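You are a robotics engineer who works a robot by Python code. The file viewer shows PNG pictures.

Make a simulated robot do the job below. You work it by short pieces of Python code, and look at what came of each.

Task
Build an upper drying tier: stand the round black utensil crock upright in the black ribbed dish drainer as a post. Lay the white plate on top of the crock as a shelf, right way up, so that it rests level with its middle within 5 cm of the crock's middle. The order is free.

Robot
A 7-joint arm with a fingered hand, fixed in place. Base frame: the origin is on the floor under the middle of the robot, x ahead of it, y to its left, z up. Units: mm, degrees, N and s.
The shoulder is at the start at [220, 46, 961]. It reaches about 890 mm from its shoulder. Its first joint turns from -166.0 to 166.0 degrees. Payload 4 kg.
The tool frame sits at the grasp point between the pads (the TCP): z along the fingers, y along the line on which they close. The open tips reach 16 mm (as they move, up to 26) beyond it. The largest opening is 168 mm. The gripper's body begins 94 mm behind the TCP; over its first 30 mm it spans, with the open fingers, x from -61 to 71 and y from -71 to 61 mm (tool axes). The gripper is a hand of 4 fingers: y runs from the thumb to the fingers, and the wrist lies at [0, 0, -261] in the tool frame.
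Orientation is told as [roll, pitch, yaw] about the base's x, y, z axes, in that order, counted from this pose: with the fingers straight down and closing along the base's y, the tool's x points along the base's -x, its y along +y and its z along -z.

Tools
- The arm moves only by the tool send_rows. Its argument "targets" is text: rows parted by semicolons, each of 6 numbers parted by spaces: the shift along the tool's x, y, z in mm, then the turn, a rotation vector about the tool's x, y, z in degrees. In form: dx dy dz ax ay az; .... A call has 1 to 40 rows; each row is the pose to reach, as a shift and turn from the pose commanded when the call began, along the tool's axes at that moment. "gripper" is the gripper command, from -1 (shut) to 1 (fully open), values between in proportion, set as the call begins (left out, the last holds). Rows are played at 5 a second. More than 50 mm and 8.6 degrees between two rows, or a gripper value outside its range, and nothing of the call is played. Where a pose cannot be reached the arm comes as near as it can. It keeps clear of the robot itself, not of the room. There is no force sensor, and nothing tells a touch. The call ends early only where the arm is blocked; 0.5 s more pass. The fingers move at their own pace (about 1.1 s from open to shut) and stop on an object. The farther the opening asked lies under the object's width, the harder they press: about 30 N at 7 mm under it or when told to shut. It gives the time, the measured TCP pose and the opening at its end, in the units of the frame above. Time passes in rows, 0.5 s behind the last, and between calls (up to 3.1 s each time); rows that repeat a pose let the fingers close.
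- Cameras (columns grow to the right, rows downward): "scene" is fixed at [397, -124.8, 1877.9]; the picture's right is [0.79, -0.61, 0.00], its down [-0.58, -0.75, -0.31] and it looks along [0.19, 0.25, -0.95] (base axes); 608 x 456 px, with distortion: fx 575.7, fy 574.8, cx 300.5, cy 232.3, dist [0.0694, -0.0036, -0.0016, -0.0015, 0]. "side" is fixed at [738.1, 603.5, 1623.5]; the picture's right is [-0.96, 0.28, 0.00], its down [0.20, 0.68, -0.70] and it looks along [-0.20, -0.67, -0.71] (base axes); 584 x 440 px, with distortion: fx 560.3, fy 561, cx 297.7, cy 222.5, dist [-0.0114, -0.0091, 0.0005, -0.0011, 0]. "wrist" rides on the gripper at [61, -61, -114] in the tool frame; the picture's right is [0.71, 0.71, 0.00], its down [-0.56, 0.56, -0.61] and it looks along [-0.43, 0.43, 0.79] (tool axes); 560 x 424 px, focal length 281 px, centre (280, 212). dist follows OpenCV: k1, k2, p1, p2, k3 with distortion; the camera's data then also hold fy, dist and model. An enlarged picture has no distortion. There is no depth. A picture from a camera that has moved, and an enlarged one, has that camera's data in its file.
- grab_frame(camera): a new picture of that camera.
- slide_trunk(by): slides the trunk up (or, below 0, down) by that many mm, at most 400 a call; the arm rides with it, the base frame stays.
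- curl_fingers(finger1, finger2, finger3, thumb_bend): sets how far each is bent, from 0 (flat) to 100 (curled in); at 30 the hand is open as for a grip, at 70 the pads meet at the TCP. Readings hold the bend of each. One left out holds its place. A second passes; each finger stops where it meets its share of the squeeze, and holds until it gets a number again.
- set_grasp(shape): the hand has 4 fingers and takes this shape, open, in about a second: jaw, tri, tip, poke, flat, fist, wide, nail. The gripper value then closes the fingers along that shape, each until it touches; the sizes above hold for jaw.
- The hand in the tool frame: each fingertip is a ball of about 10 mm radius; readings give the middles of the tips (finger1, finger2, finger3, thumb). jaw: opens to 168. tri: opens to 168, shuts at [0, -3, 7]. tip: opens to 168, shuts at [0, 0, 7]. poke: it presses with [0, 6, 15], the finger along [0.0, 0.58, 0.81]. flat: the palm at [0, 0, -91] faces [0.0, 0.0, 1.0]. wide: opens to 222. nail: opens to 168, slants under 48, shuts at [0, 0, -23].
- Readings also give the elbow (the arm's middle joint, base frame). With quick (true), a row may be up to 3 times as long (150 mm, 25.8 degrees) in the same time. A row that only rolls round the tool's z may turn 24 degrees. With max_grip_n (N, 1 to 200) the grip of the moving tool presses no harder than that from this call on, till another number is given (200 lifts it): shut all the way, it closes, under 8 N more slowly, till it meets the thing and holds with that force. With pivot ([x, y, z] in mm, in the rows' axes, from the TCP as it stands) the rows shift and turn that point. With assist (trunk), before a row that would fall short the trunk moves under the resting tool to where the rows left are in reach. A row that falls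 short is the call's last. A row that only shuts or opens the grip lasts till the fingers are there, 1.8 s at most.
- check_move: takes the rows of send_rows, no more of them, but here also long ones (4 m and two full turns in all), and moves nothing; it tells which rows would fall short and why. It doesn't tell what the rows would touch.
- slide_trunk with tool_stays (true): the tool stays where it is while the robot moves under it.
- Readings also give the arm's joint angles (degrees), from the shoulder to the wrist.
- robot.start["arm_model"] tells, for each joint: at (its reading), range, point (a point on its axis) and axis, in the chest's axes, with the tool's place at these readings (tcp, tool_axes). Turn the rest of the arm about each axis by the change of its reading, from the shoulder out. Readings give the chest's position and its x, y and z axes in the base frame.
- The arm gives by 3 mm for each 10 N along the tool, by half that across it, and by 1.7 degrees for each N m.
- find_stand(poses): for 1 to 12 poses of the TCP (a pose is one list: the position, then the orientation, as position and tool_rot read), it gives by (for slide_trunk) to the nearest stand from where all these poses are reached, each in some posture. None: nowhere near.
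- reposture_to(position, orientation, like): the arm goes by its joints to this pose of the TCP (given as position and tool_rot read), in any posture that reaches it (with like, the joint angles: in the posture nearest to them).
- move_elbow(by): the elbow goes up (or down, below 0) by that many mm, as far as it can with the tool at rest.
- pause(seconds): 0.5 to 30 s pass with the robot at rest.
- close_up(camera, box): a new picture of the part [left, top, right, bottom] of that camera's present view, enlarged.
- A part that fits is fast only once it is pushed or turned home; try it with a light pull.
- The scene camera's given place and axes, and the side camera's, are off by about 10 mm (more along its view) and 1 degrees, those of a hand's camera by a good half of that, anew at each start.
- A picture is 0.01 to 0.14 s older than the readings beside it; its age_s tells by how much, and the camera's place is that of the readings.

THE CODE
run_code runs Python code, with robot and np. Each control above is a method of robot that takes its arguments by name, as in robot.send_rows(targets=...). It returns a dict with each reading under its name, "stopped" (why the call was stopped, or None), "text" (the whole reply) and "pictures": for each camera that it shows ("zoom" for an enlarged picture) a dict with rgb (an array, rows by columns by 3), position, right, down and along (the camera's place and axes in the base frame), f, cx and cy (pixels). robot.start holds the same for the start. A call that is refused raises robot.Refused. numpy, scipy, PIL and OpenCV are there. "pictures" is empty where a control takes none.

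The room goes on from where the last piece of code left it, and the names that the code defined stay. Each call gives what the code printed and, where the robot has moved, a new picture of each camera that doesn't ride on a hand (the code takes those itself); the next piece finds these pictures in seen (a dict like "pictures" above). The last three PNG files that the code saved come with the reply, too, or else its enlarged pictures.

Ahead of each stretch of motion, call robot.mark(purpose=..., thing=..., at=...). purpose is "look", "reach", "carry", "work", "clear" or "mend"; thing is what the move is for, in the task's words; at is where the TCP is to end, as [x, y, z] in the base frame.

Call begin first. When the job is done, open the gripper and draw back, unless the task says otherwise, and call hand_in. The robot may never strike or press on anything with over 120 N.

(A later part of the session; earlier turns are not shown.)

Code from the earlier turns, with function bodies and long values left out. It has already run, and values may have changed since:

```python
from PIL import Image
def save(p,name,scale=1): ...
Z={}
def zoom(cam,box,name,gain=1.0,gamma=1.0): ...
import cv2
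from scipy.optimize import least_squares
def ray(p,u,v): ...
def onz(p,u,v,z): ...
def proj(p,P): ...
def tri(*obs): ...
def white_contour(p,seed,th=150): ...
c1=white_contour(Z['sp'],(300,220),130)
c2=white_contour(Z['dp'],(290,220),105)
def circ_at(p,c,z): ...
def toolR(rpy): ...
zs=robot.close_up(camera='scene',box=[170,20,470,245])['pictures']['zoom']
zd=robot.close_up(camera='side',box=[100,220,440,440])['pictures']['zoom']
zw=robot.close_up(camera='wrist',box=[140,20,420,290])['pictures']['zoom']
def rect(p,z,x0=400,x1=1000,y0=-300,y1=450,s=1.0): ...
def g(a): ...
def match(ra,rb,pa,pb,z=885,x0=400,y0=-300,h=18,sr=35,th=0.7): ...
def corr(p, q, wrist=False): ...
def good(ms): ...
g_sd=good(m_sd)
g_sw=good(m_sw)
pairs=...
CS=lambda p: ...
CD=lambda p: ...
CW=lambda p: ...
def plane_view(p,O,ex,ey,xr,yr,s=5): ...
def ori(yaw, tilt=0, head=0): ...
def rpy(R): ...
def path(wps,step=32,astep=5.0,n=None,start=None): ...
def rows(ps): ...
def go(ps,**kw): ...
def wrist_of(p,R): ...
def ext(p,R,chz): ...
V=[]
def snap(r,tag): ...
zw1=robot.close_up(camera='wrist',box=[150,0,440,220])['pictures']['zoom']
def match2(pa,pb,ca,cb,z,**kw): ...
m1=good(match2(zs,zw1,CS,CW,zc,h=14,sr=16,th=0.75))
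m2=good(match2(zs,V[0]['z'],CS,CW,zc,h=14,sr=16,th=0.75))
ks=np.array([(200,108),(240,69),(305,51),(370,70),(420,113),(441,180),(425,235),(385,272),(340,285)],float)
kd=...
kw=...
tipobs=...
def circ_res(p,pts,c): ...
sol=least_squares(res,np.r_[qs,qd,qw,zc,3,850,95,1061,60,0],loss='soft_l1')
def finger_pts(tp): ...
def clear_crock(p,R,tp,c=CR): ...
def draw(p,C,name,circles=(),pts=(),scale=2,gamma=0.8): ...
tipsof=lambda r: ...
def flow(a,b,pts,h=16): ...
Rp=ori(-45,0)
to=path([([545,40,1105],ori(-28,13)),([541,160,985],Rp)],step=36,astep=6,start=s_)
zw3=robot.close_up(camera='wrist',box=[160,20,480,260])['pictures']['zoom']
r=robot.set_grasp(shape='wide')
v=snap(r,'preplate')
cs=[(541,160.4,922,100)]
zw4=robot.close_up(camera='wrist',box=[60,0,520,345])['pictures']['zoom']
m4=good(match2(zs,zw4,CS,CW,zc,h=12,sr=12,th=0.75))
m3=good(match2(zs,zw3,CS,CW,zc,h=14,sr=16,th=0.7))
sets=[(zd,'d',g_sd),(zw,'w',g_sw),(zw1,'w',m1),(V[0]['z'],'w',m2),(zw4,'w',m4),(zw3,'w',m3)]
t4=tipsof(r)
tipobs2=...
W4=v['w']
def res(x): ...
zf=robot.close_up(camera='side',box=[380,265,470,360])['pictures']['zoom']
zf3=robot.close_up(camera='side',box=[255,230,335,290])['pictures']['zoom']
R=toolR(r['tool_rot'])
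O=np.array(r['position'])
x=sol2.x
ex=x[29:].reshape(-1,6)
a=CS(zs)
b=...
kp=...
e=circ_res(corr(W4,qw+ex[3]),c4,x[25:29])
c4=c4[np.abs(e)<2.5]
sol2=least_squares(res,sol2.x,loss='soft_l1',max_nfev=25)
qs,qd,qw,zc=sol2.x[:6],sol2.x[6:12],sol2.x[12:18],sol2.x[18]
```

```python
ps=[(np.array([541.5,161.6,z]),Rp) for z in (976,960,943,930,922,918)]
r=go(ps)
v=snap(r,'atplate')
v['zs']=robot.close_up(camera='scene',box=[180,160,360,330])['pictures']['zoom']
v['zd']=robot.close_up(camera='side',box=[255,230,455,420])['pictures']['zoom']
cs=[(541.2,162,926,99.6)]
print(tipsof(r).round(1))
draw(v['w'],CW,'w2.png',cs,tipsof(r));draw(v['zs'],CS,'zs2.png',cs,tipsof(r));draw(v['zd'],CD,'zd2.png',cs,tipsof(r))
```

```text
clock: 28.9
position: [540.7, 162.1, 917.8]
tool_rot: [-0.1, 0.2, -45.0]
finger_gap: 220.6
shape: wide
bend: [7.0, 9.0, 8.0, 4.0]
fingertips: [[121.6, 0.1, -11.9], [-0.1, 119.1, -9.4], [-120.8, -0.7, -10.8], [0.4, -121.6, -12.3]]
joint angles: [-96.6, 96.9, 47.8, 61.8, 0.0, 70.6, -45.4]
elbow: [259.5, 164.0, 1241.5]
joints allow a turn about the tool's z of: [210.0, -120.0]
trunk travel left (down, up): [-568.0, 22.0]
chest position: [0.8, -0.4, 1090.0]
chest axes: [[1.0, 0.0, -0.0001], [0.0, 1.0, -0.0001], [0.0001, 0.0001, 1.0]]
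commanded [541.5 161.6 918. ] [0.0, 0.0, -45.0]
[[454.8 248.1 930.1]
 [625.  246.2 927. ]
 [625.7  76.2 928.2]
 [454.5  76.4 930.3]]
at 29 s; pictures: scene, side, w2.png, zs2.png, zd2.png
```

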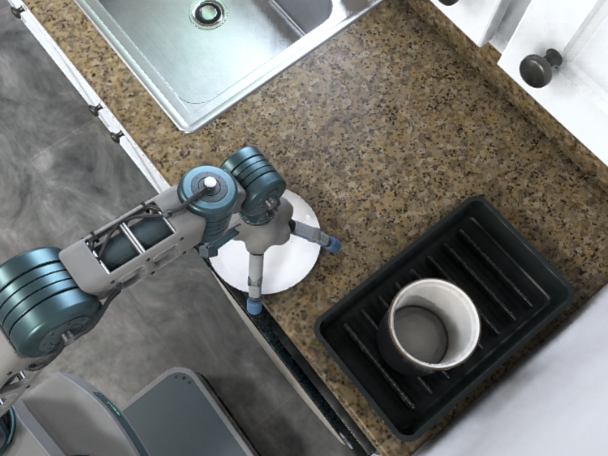

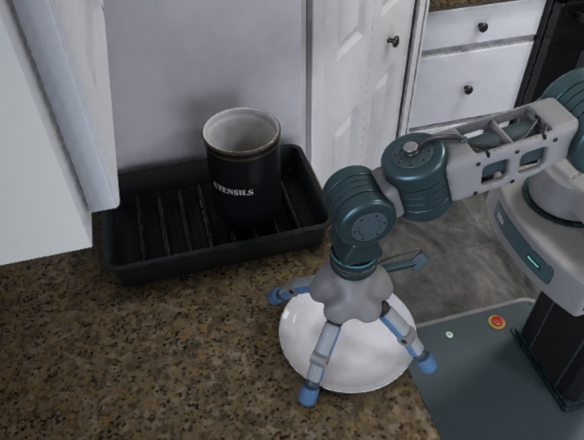

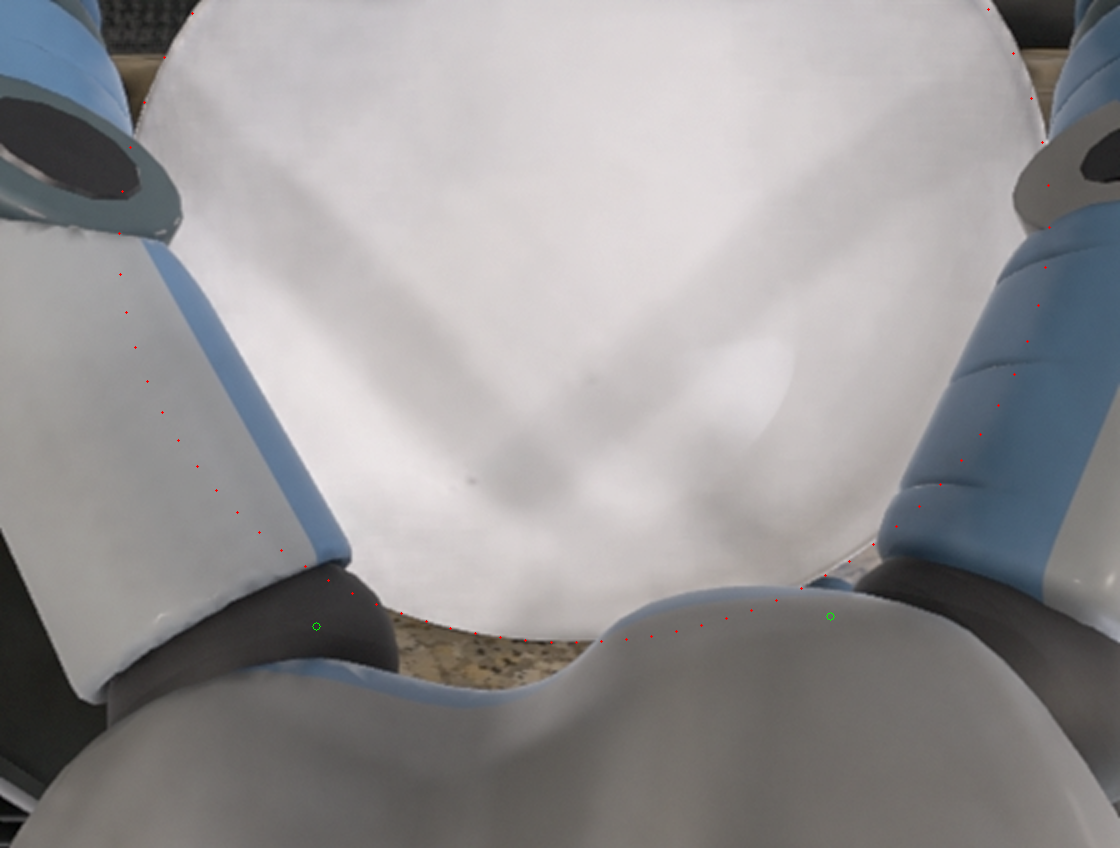

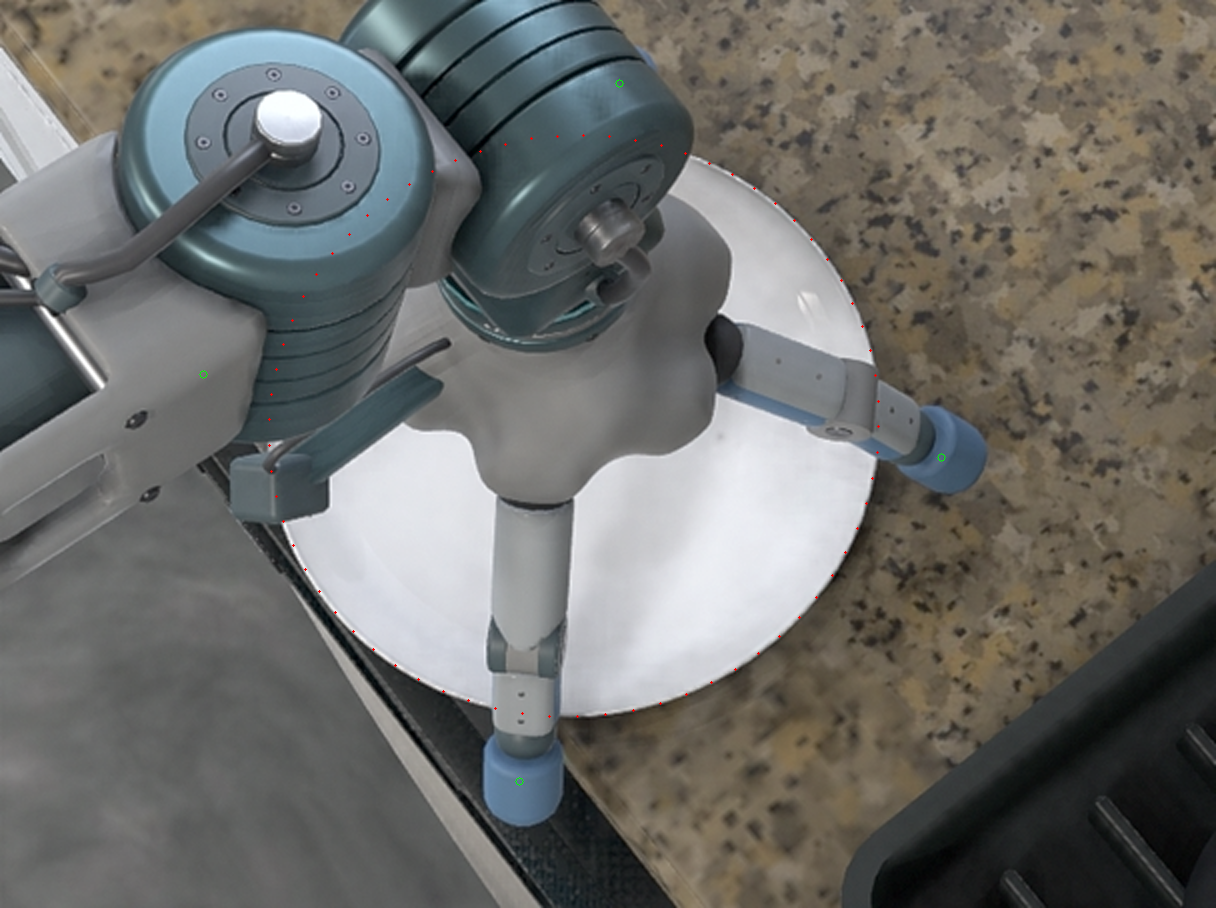

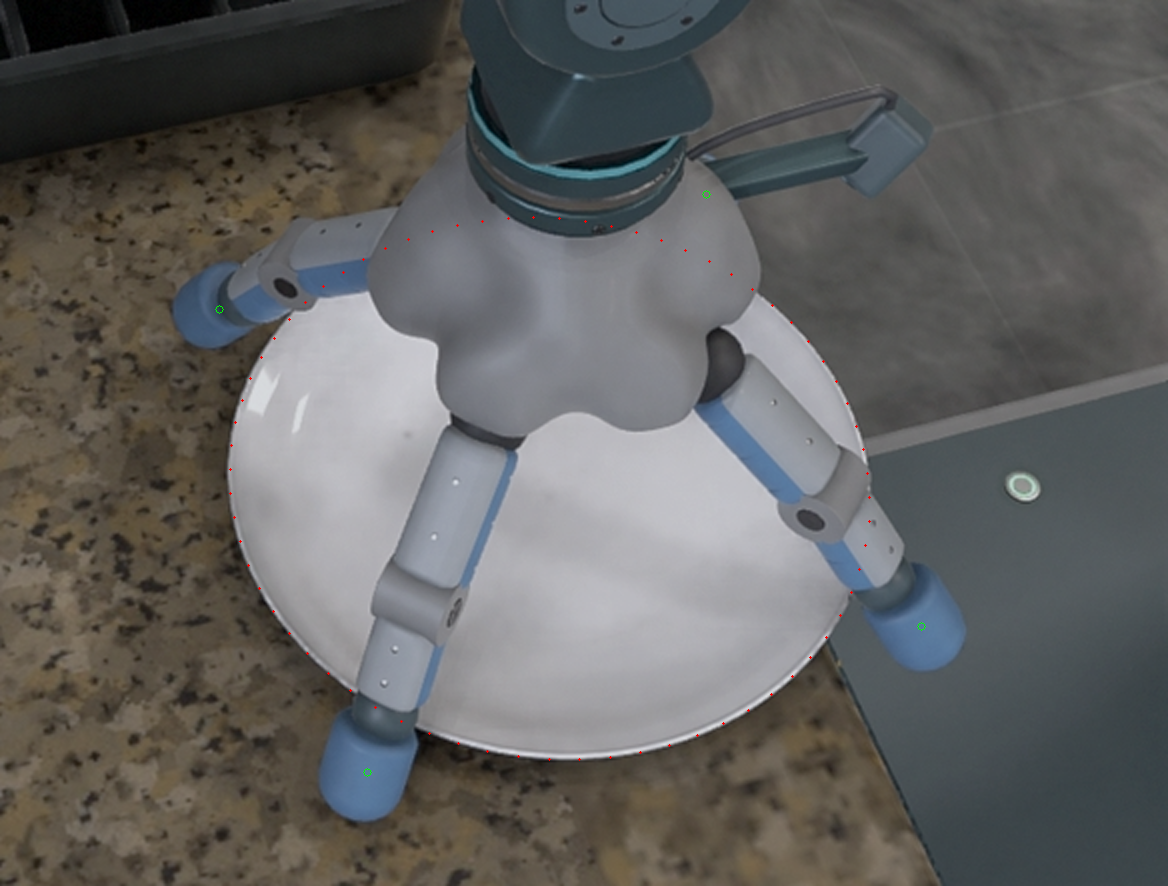

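```python
pp=np.array([541.5,161.6,915.5])
r=go([(pp,Rp)]*5,gripper=-1)
v=snap(r,'plategrip')
v['zs']=robot.close_up(camera='scene',box=[180,160,360,330])['pictures']['zoom']
v['zd']=robot.close_up(camera='side',box=[255,230,455,420])['pictures']['zoom']
print(tipsof(r).round(1))
draw(v['w'],CW,'w2.png',cs,tipsof(r));draw(v['zs'],CS,'zs2.png',cs,tipsof(r));draw(v['zd'],CD,'zd2.png',cs,tipsof(r))
```

```text
clock: 30.4
position: [541.2, 161.0, 920.1]
tool_rot: [0.2, -0.1, -44.9]
finger_gap: 203.3
shape: wide
bend: [18.0, 19.0, 20.0, 32.0]
fingertips: [[109.7, 0.0, -3.8], [0.1, 107.7, -2.3], [-107.2, -0.6, -1.9], [-0.2, -106.8, -3.1]]
joint angles: [-96.5, 97.0, 47.4, 61.8, -0.1, 70.6, -45.4]
elbow: [259.0, 162.5, 1241.7]
joints allow a turn about the tool's z of: [210.0, -120.0]
trunk travel left (down, up): [-574.0, 16.0]
chest position: [-0.8, -0.2, 1089.3]
chest axes: [[1.0, 0.0001, 0.0007], [-0.0001, 1.0, 0.0], [-0.0007, 0.0, 1.0]]
commanded [541.5 161.6 915.5] [0.0, 0.0, -45.0]
[[463.5 238.4 923.7]
 [617.1 237.4 922.8]
 [616.7  84.9 922.2]
 [465.9  85.2 922.8]]
at 30 s; pictures: scene, side, w2.png, zs2.png, zd2.png
```

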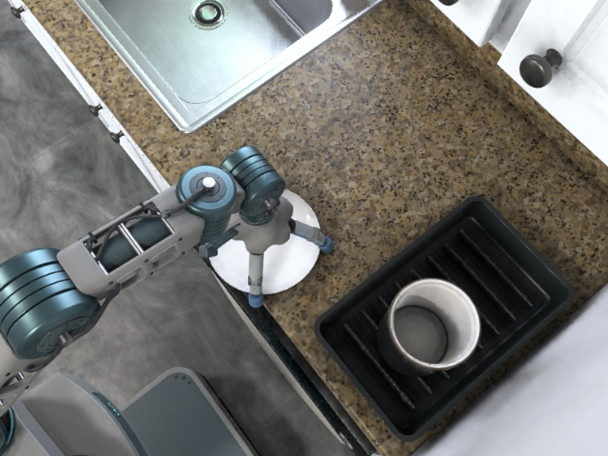

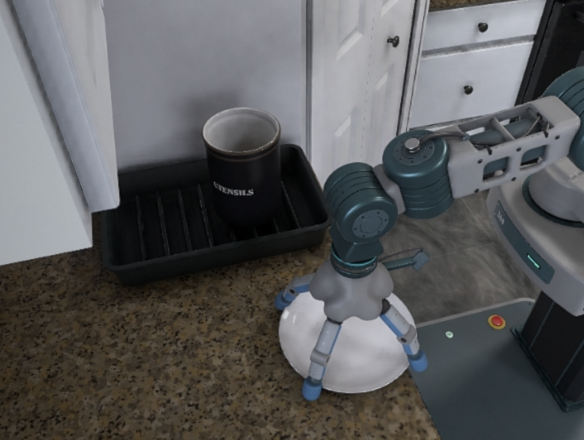

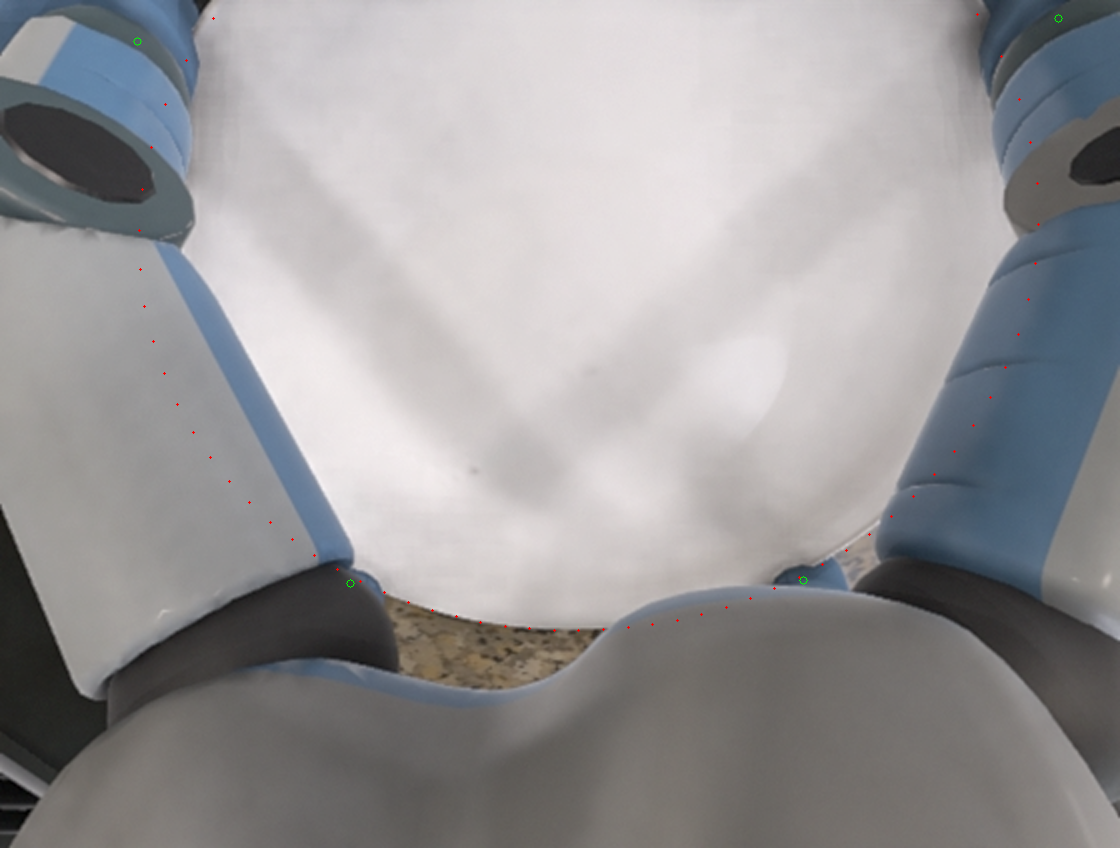

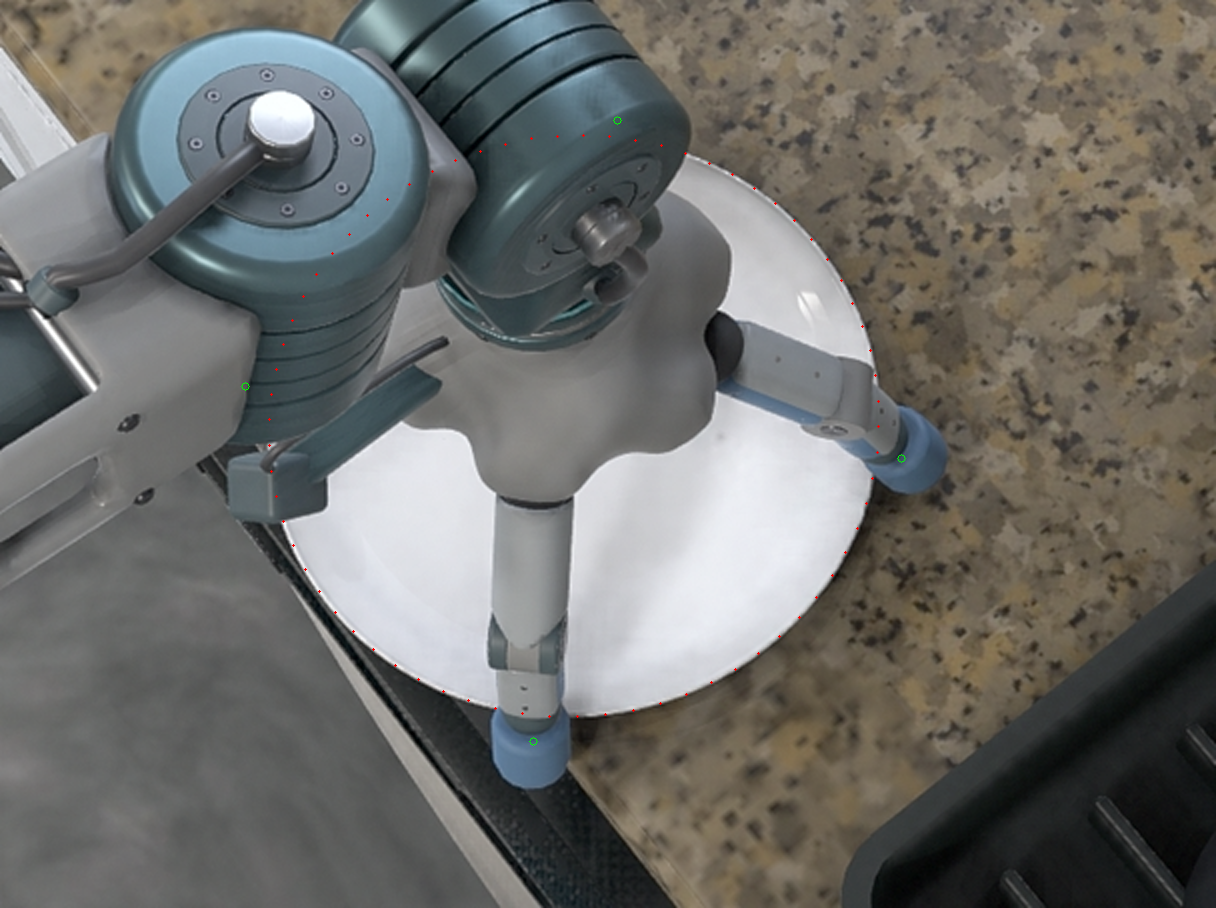

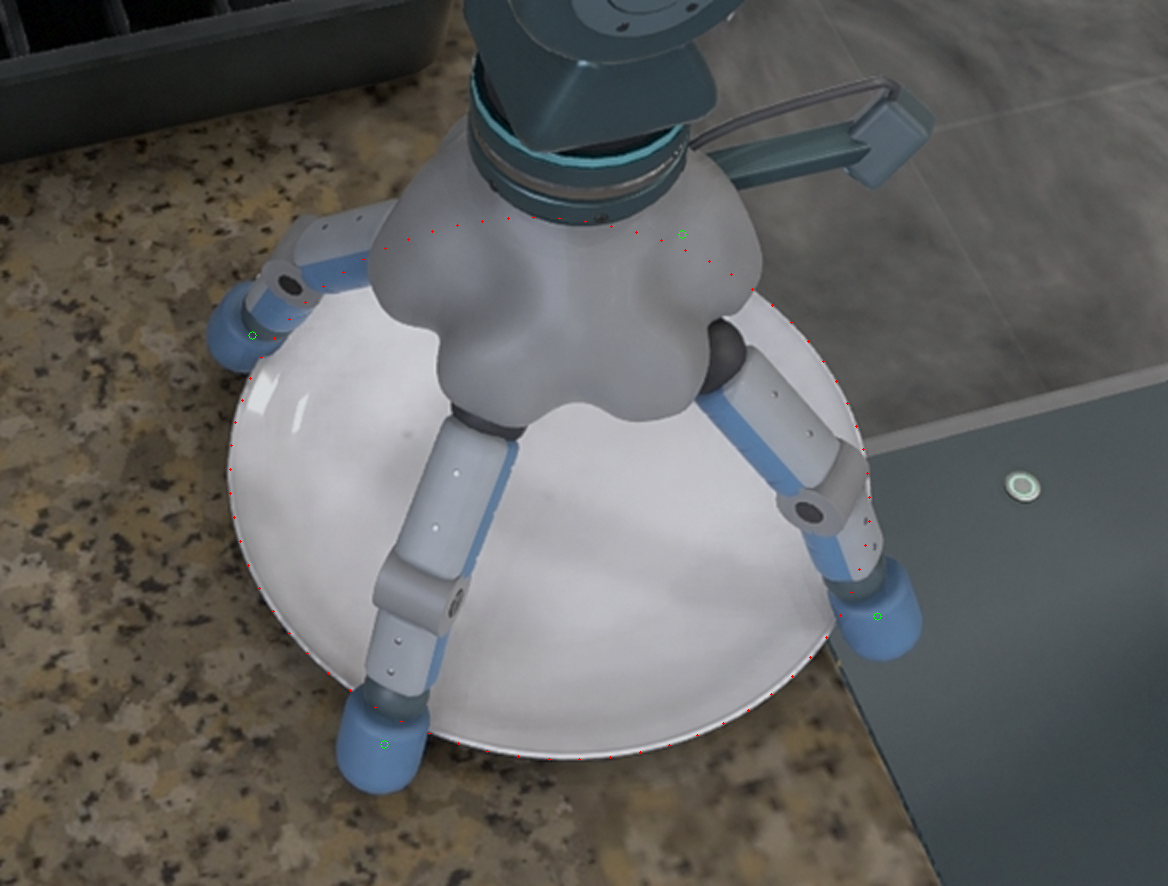

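```python
def dot(p=None):
    z=robot.close_up(camera='wrist',box=[200,170,330,330])['pictures']['zoom']
    a=cv2.cvtColor(np.asarray(z['rgb']),cv2.COLOR_RGB2GRAY).astype('float32')
    d=cv2.GaussianBlur(a,(0,0),2.5)-cv2.GaussianBlur(a,(0,0),8)
    k=z['f']/280.8
    u0=(237-280)*k+z['cx'];v0=(235-212)*k+z['cy']
    sub=d[int(v0-50):int(v0+50),int(u0-40):int(u0+40)];j,i=np.unravel_index(sub.argmin(),sub.shape)
    u=int(u0-40)+i;v_=int(v0-50)+j
    return np.round([(u-z['cx'])/k+280,(v_-z['cy'])/k+212],2),round(float(sub.min()),1)
print('before',dot())
robot.mark(purpose='carry',thing='white plate',at=[627,-131,1105])
r=go([(np.array([542,161.6,z]),Rp) for z in (919,924,930,936)])
print('after',dot())
v=snap(r,'platelift')
v['zs']=robot.close_up(camera='scene',box=[180,160,360,330])['pictures']['zoom']
v['zd']=robot.close_up(camera='side',box=[255,230,455,420])['pictures']['zoom']
print(tipsof(r).round(1))
cs=[(r['position'][0],r['position'][1]+1,r['position'][2]+6,99.6)]
draw(v['w'],CW,'w2.png',cs,tipsof(r));draw(v['zs'],CS,'zs2.png',cs,tipsof(r));draw(v['zd'],CD,'zd2.png',cs,tipsof(r))
```

```text
before (array([237.06, 235.28]), -13.7)
clock: 31.7
position: [539.2, 159.2, 940.1]
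tool_rot: [-0.8, 0.0, -45.2]
finger_gap: 68.4
shape: wide
bend: [59.0, 59.0, 59.0, 51.0]
fingertips: [[33.5, -0.5, 8.3], [0.0, 31.7, 6.9], [-32.2, 0.1, 7.4], [0.2, -55.7, 9.1]]
joint angles: [-95.1, 95.0, 45.6, 61.1, 1.9, 73.9, -46.7]
elbow: [259.7, 161.9, 1246.0]
joints allow a turn about the tool's z of: [210.0, -120.0]
trunk travel left (down, up): [-574.0, 16.0]
chest position: [-0.7, -0.4, 1089.0]
chest axes: [[1.0, -0.0003, 0.0006], [0.0003, 1.0, 0.0002], [-0.0006, -0.0002, 1.0]]
commanded [542.  161.6 936. ] [0.0, 0.0, -45.0]
after (array([223.1 , 219.43]), -19.9)
[[515.2 182.5 931.8]
 [561.6 181.5 932.8]
 [561.9 136.3 932.7]
 [499.4 120.  931.8]]
at 32 s; pictures: scene, side, w2.png, zs2.png, zd2.png
```

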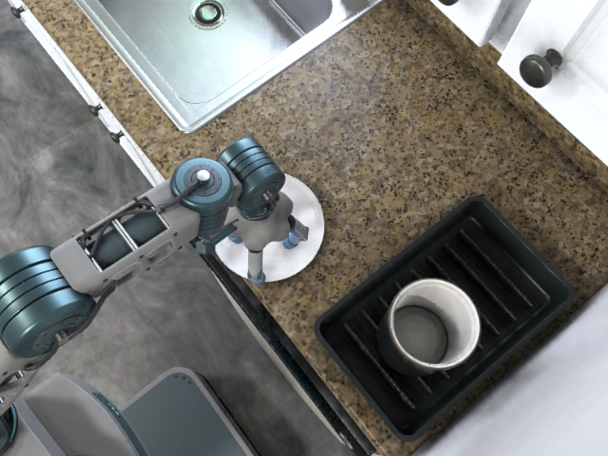

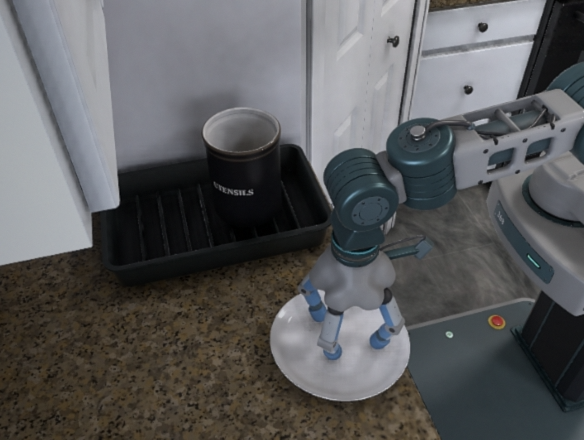

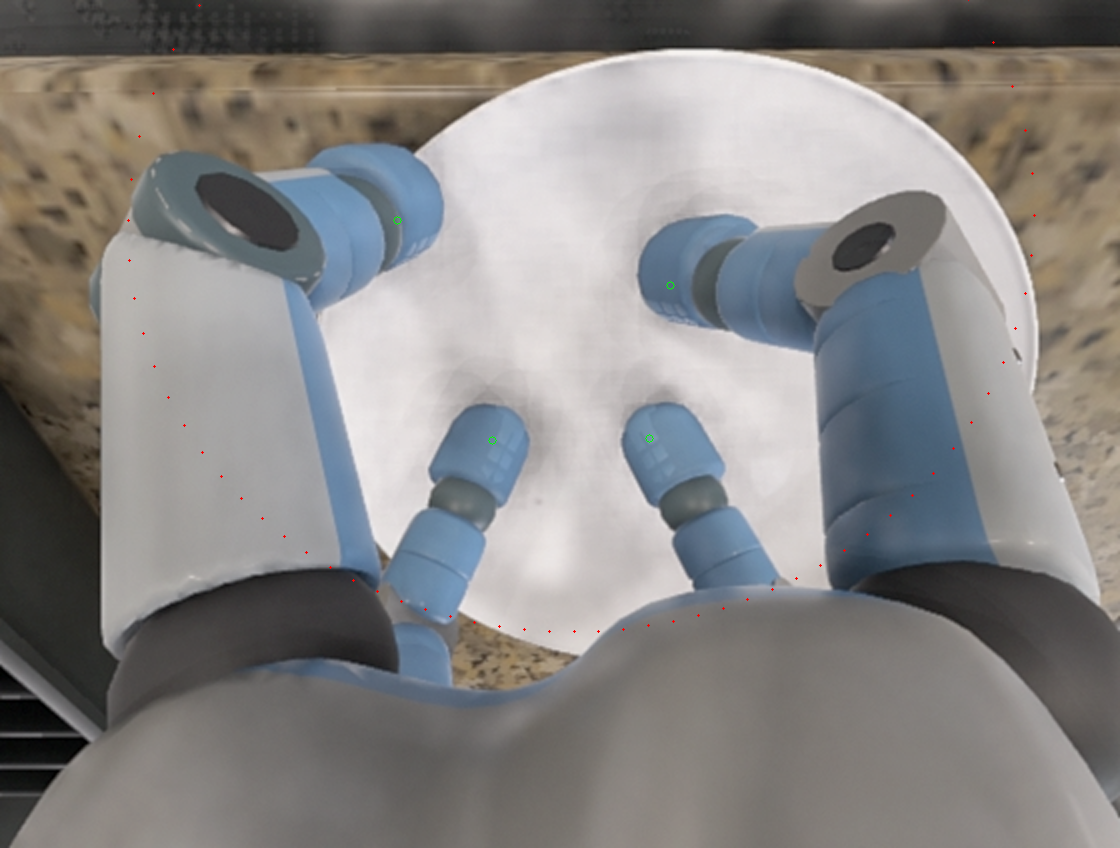

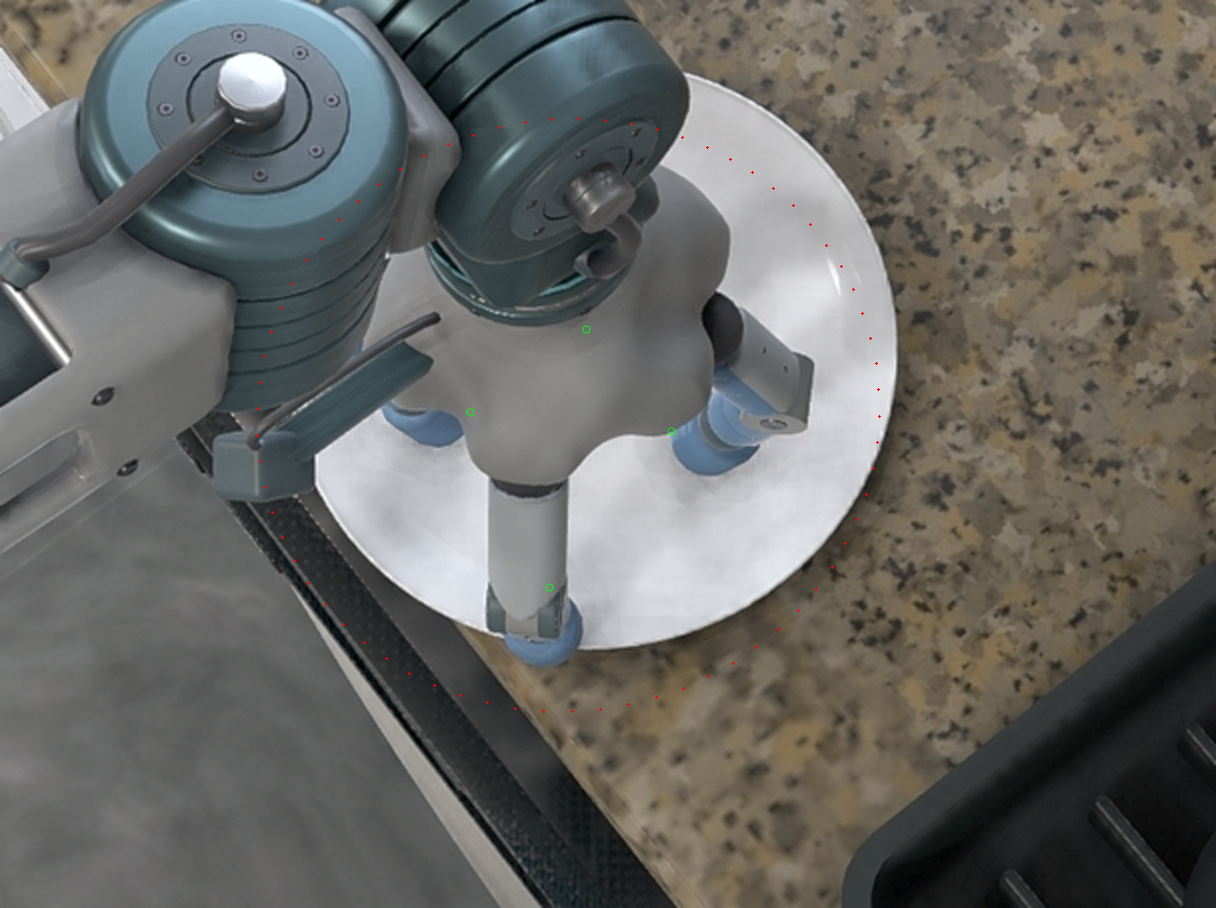

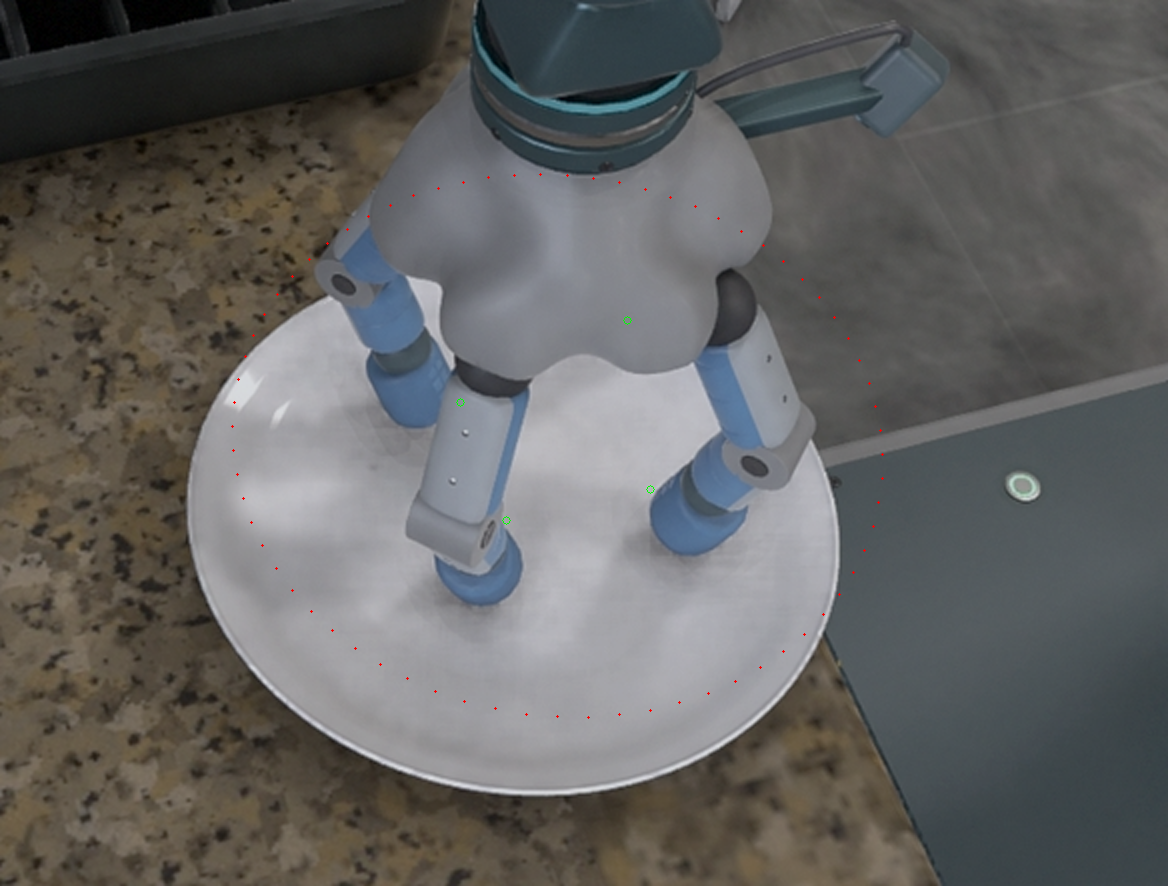

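```python
g_=robot.grab_frame(camera='wrist');print(g_['text'])
save(g_['pictures']['wrist'],'w2.png',2)
a=robot.close_up(camera='scene',box=[180,140,360,320])['pictures']['zoom'];b=robot.close_up(camera='side',box=[240,240,440,430])['pictures']['zoom']
save(a,'zs2.png',2);save(b,'zd2.png',2)
```

```text
taken
at 32 s; pictures: w2.png, zs2.png, zd2.png
```

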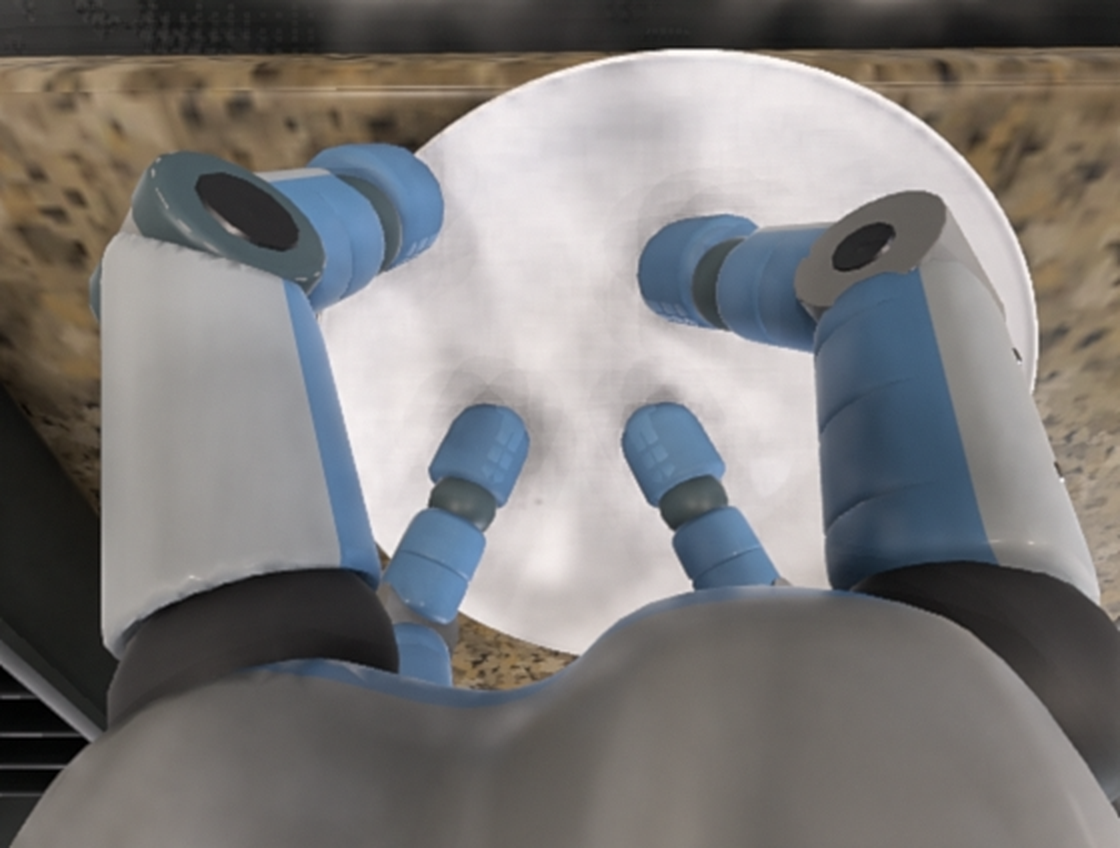

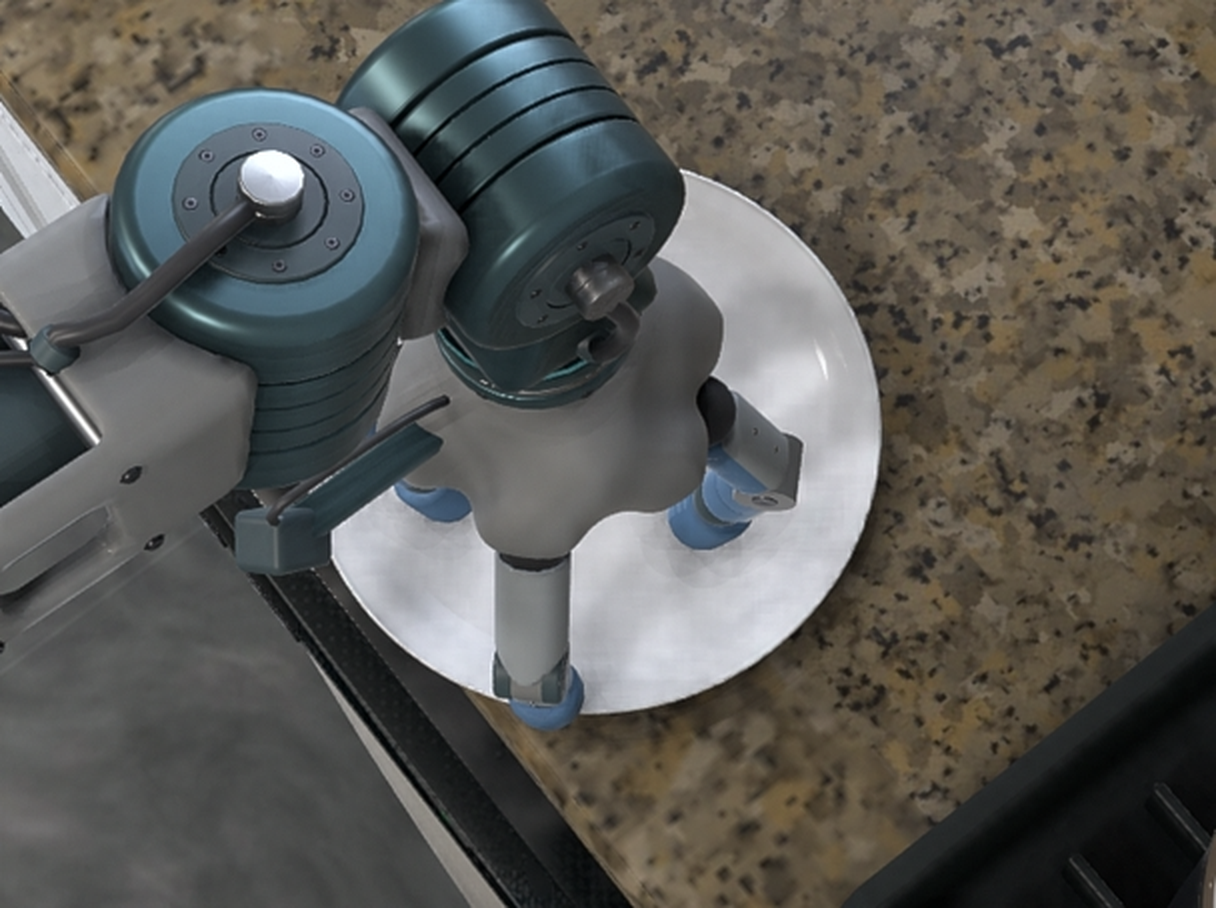

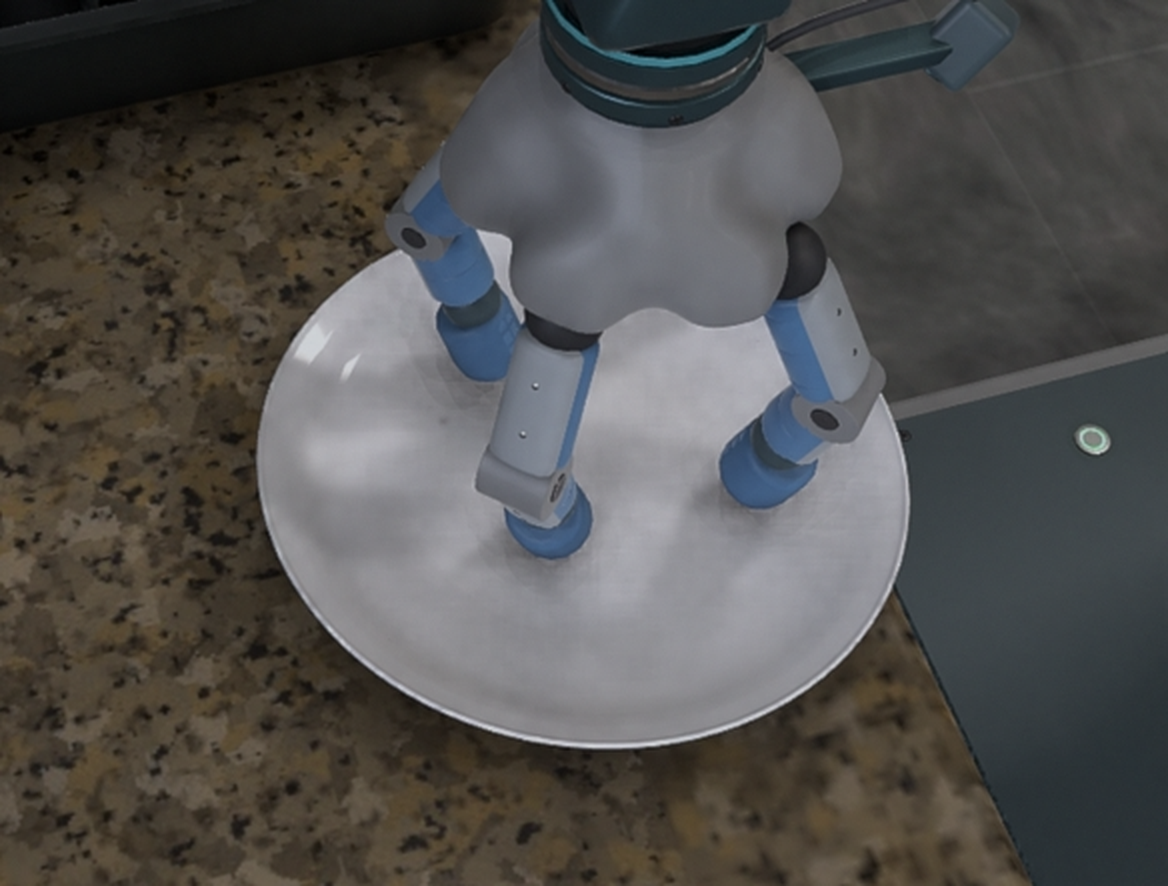

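```python
robot.mark(purpose='mend',thing='white plate',at=[556,178,985])
r=go([(np.array(p,float),Rp) for p in ([542,162,958],[547,168,977],[553,175,985],[556,178,985])],gripper=1)
v=snap(r,'reopen')
v['zs']=robot.close_up(camera='scene',box=[180,130,380,320])['pictures']['zoom']
v['zd']=robot.close_up(camera='side',box=[220,240,440,440])['pictures']['zoom']
save(v['w'],'w2.png',2);save(v['zs'],'zs2.png',2);save(v['zd'],'zd2.png',2)
```

```text
clock: 33.0
position: [552.8, 179.4, 983.9]
tool_rot: [-0.2, 0.1, -45.0]
finger_gap: 221.1
shape: wide
bend: [8.0, 9.0, 8.0, 7.0]
fingertips: [[121.1, -0.1, -10.8], [-0.4, 119.8, -11.3], [-121.5, 0.4, -10.9], [-0.4, -121.8, -12.0]]
joint angles: [-89.4, 87.9, 42.9, 56.8, 0.3, 80.5, -43.8]
elbow: [265.5, 173.2, 1257.1]
joints allow a turn about the tool's z of: [290.0, -200.0]
trunk travel left (down, up): [-574.0, 16.0]
chest position: [0.3, 0.0, 1089.9]
chest axes: [[1.0, 0.0001, -0.0001], [-0.0001, 1.0, -0.0002], [0.0001, 0.0002, 1.0]]
commanded [556. 178. 985.] [0.0, 0.0, -45.0]
at 33 s; pictures: scene, side, w2.png, zs2.png, zd2.png
```

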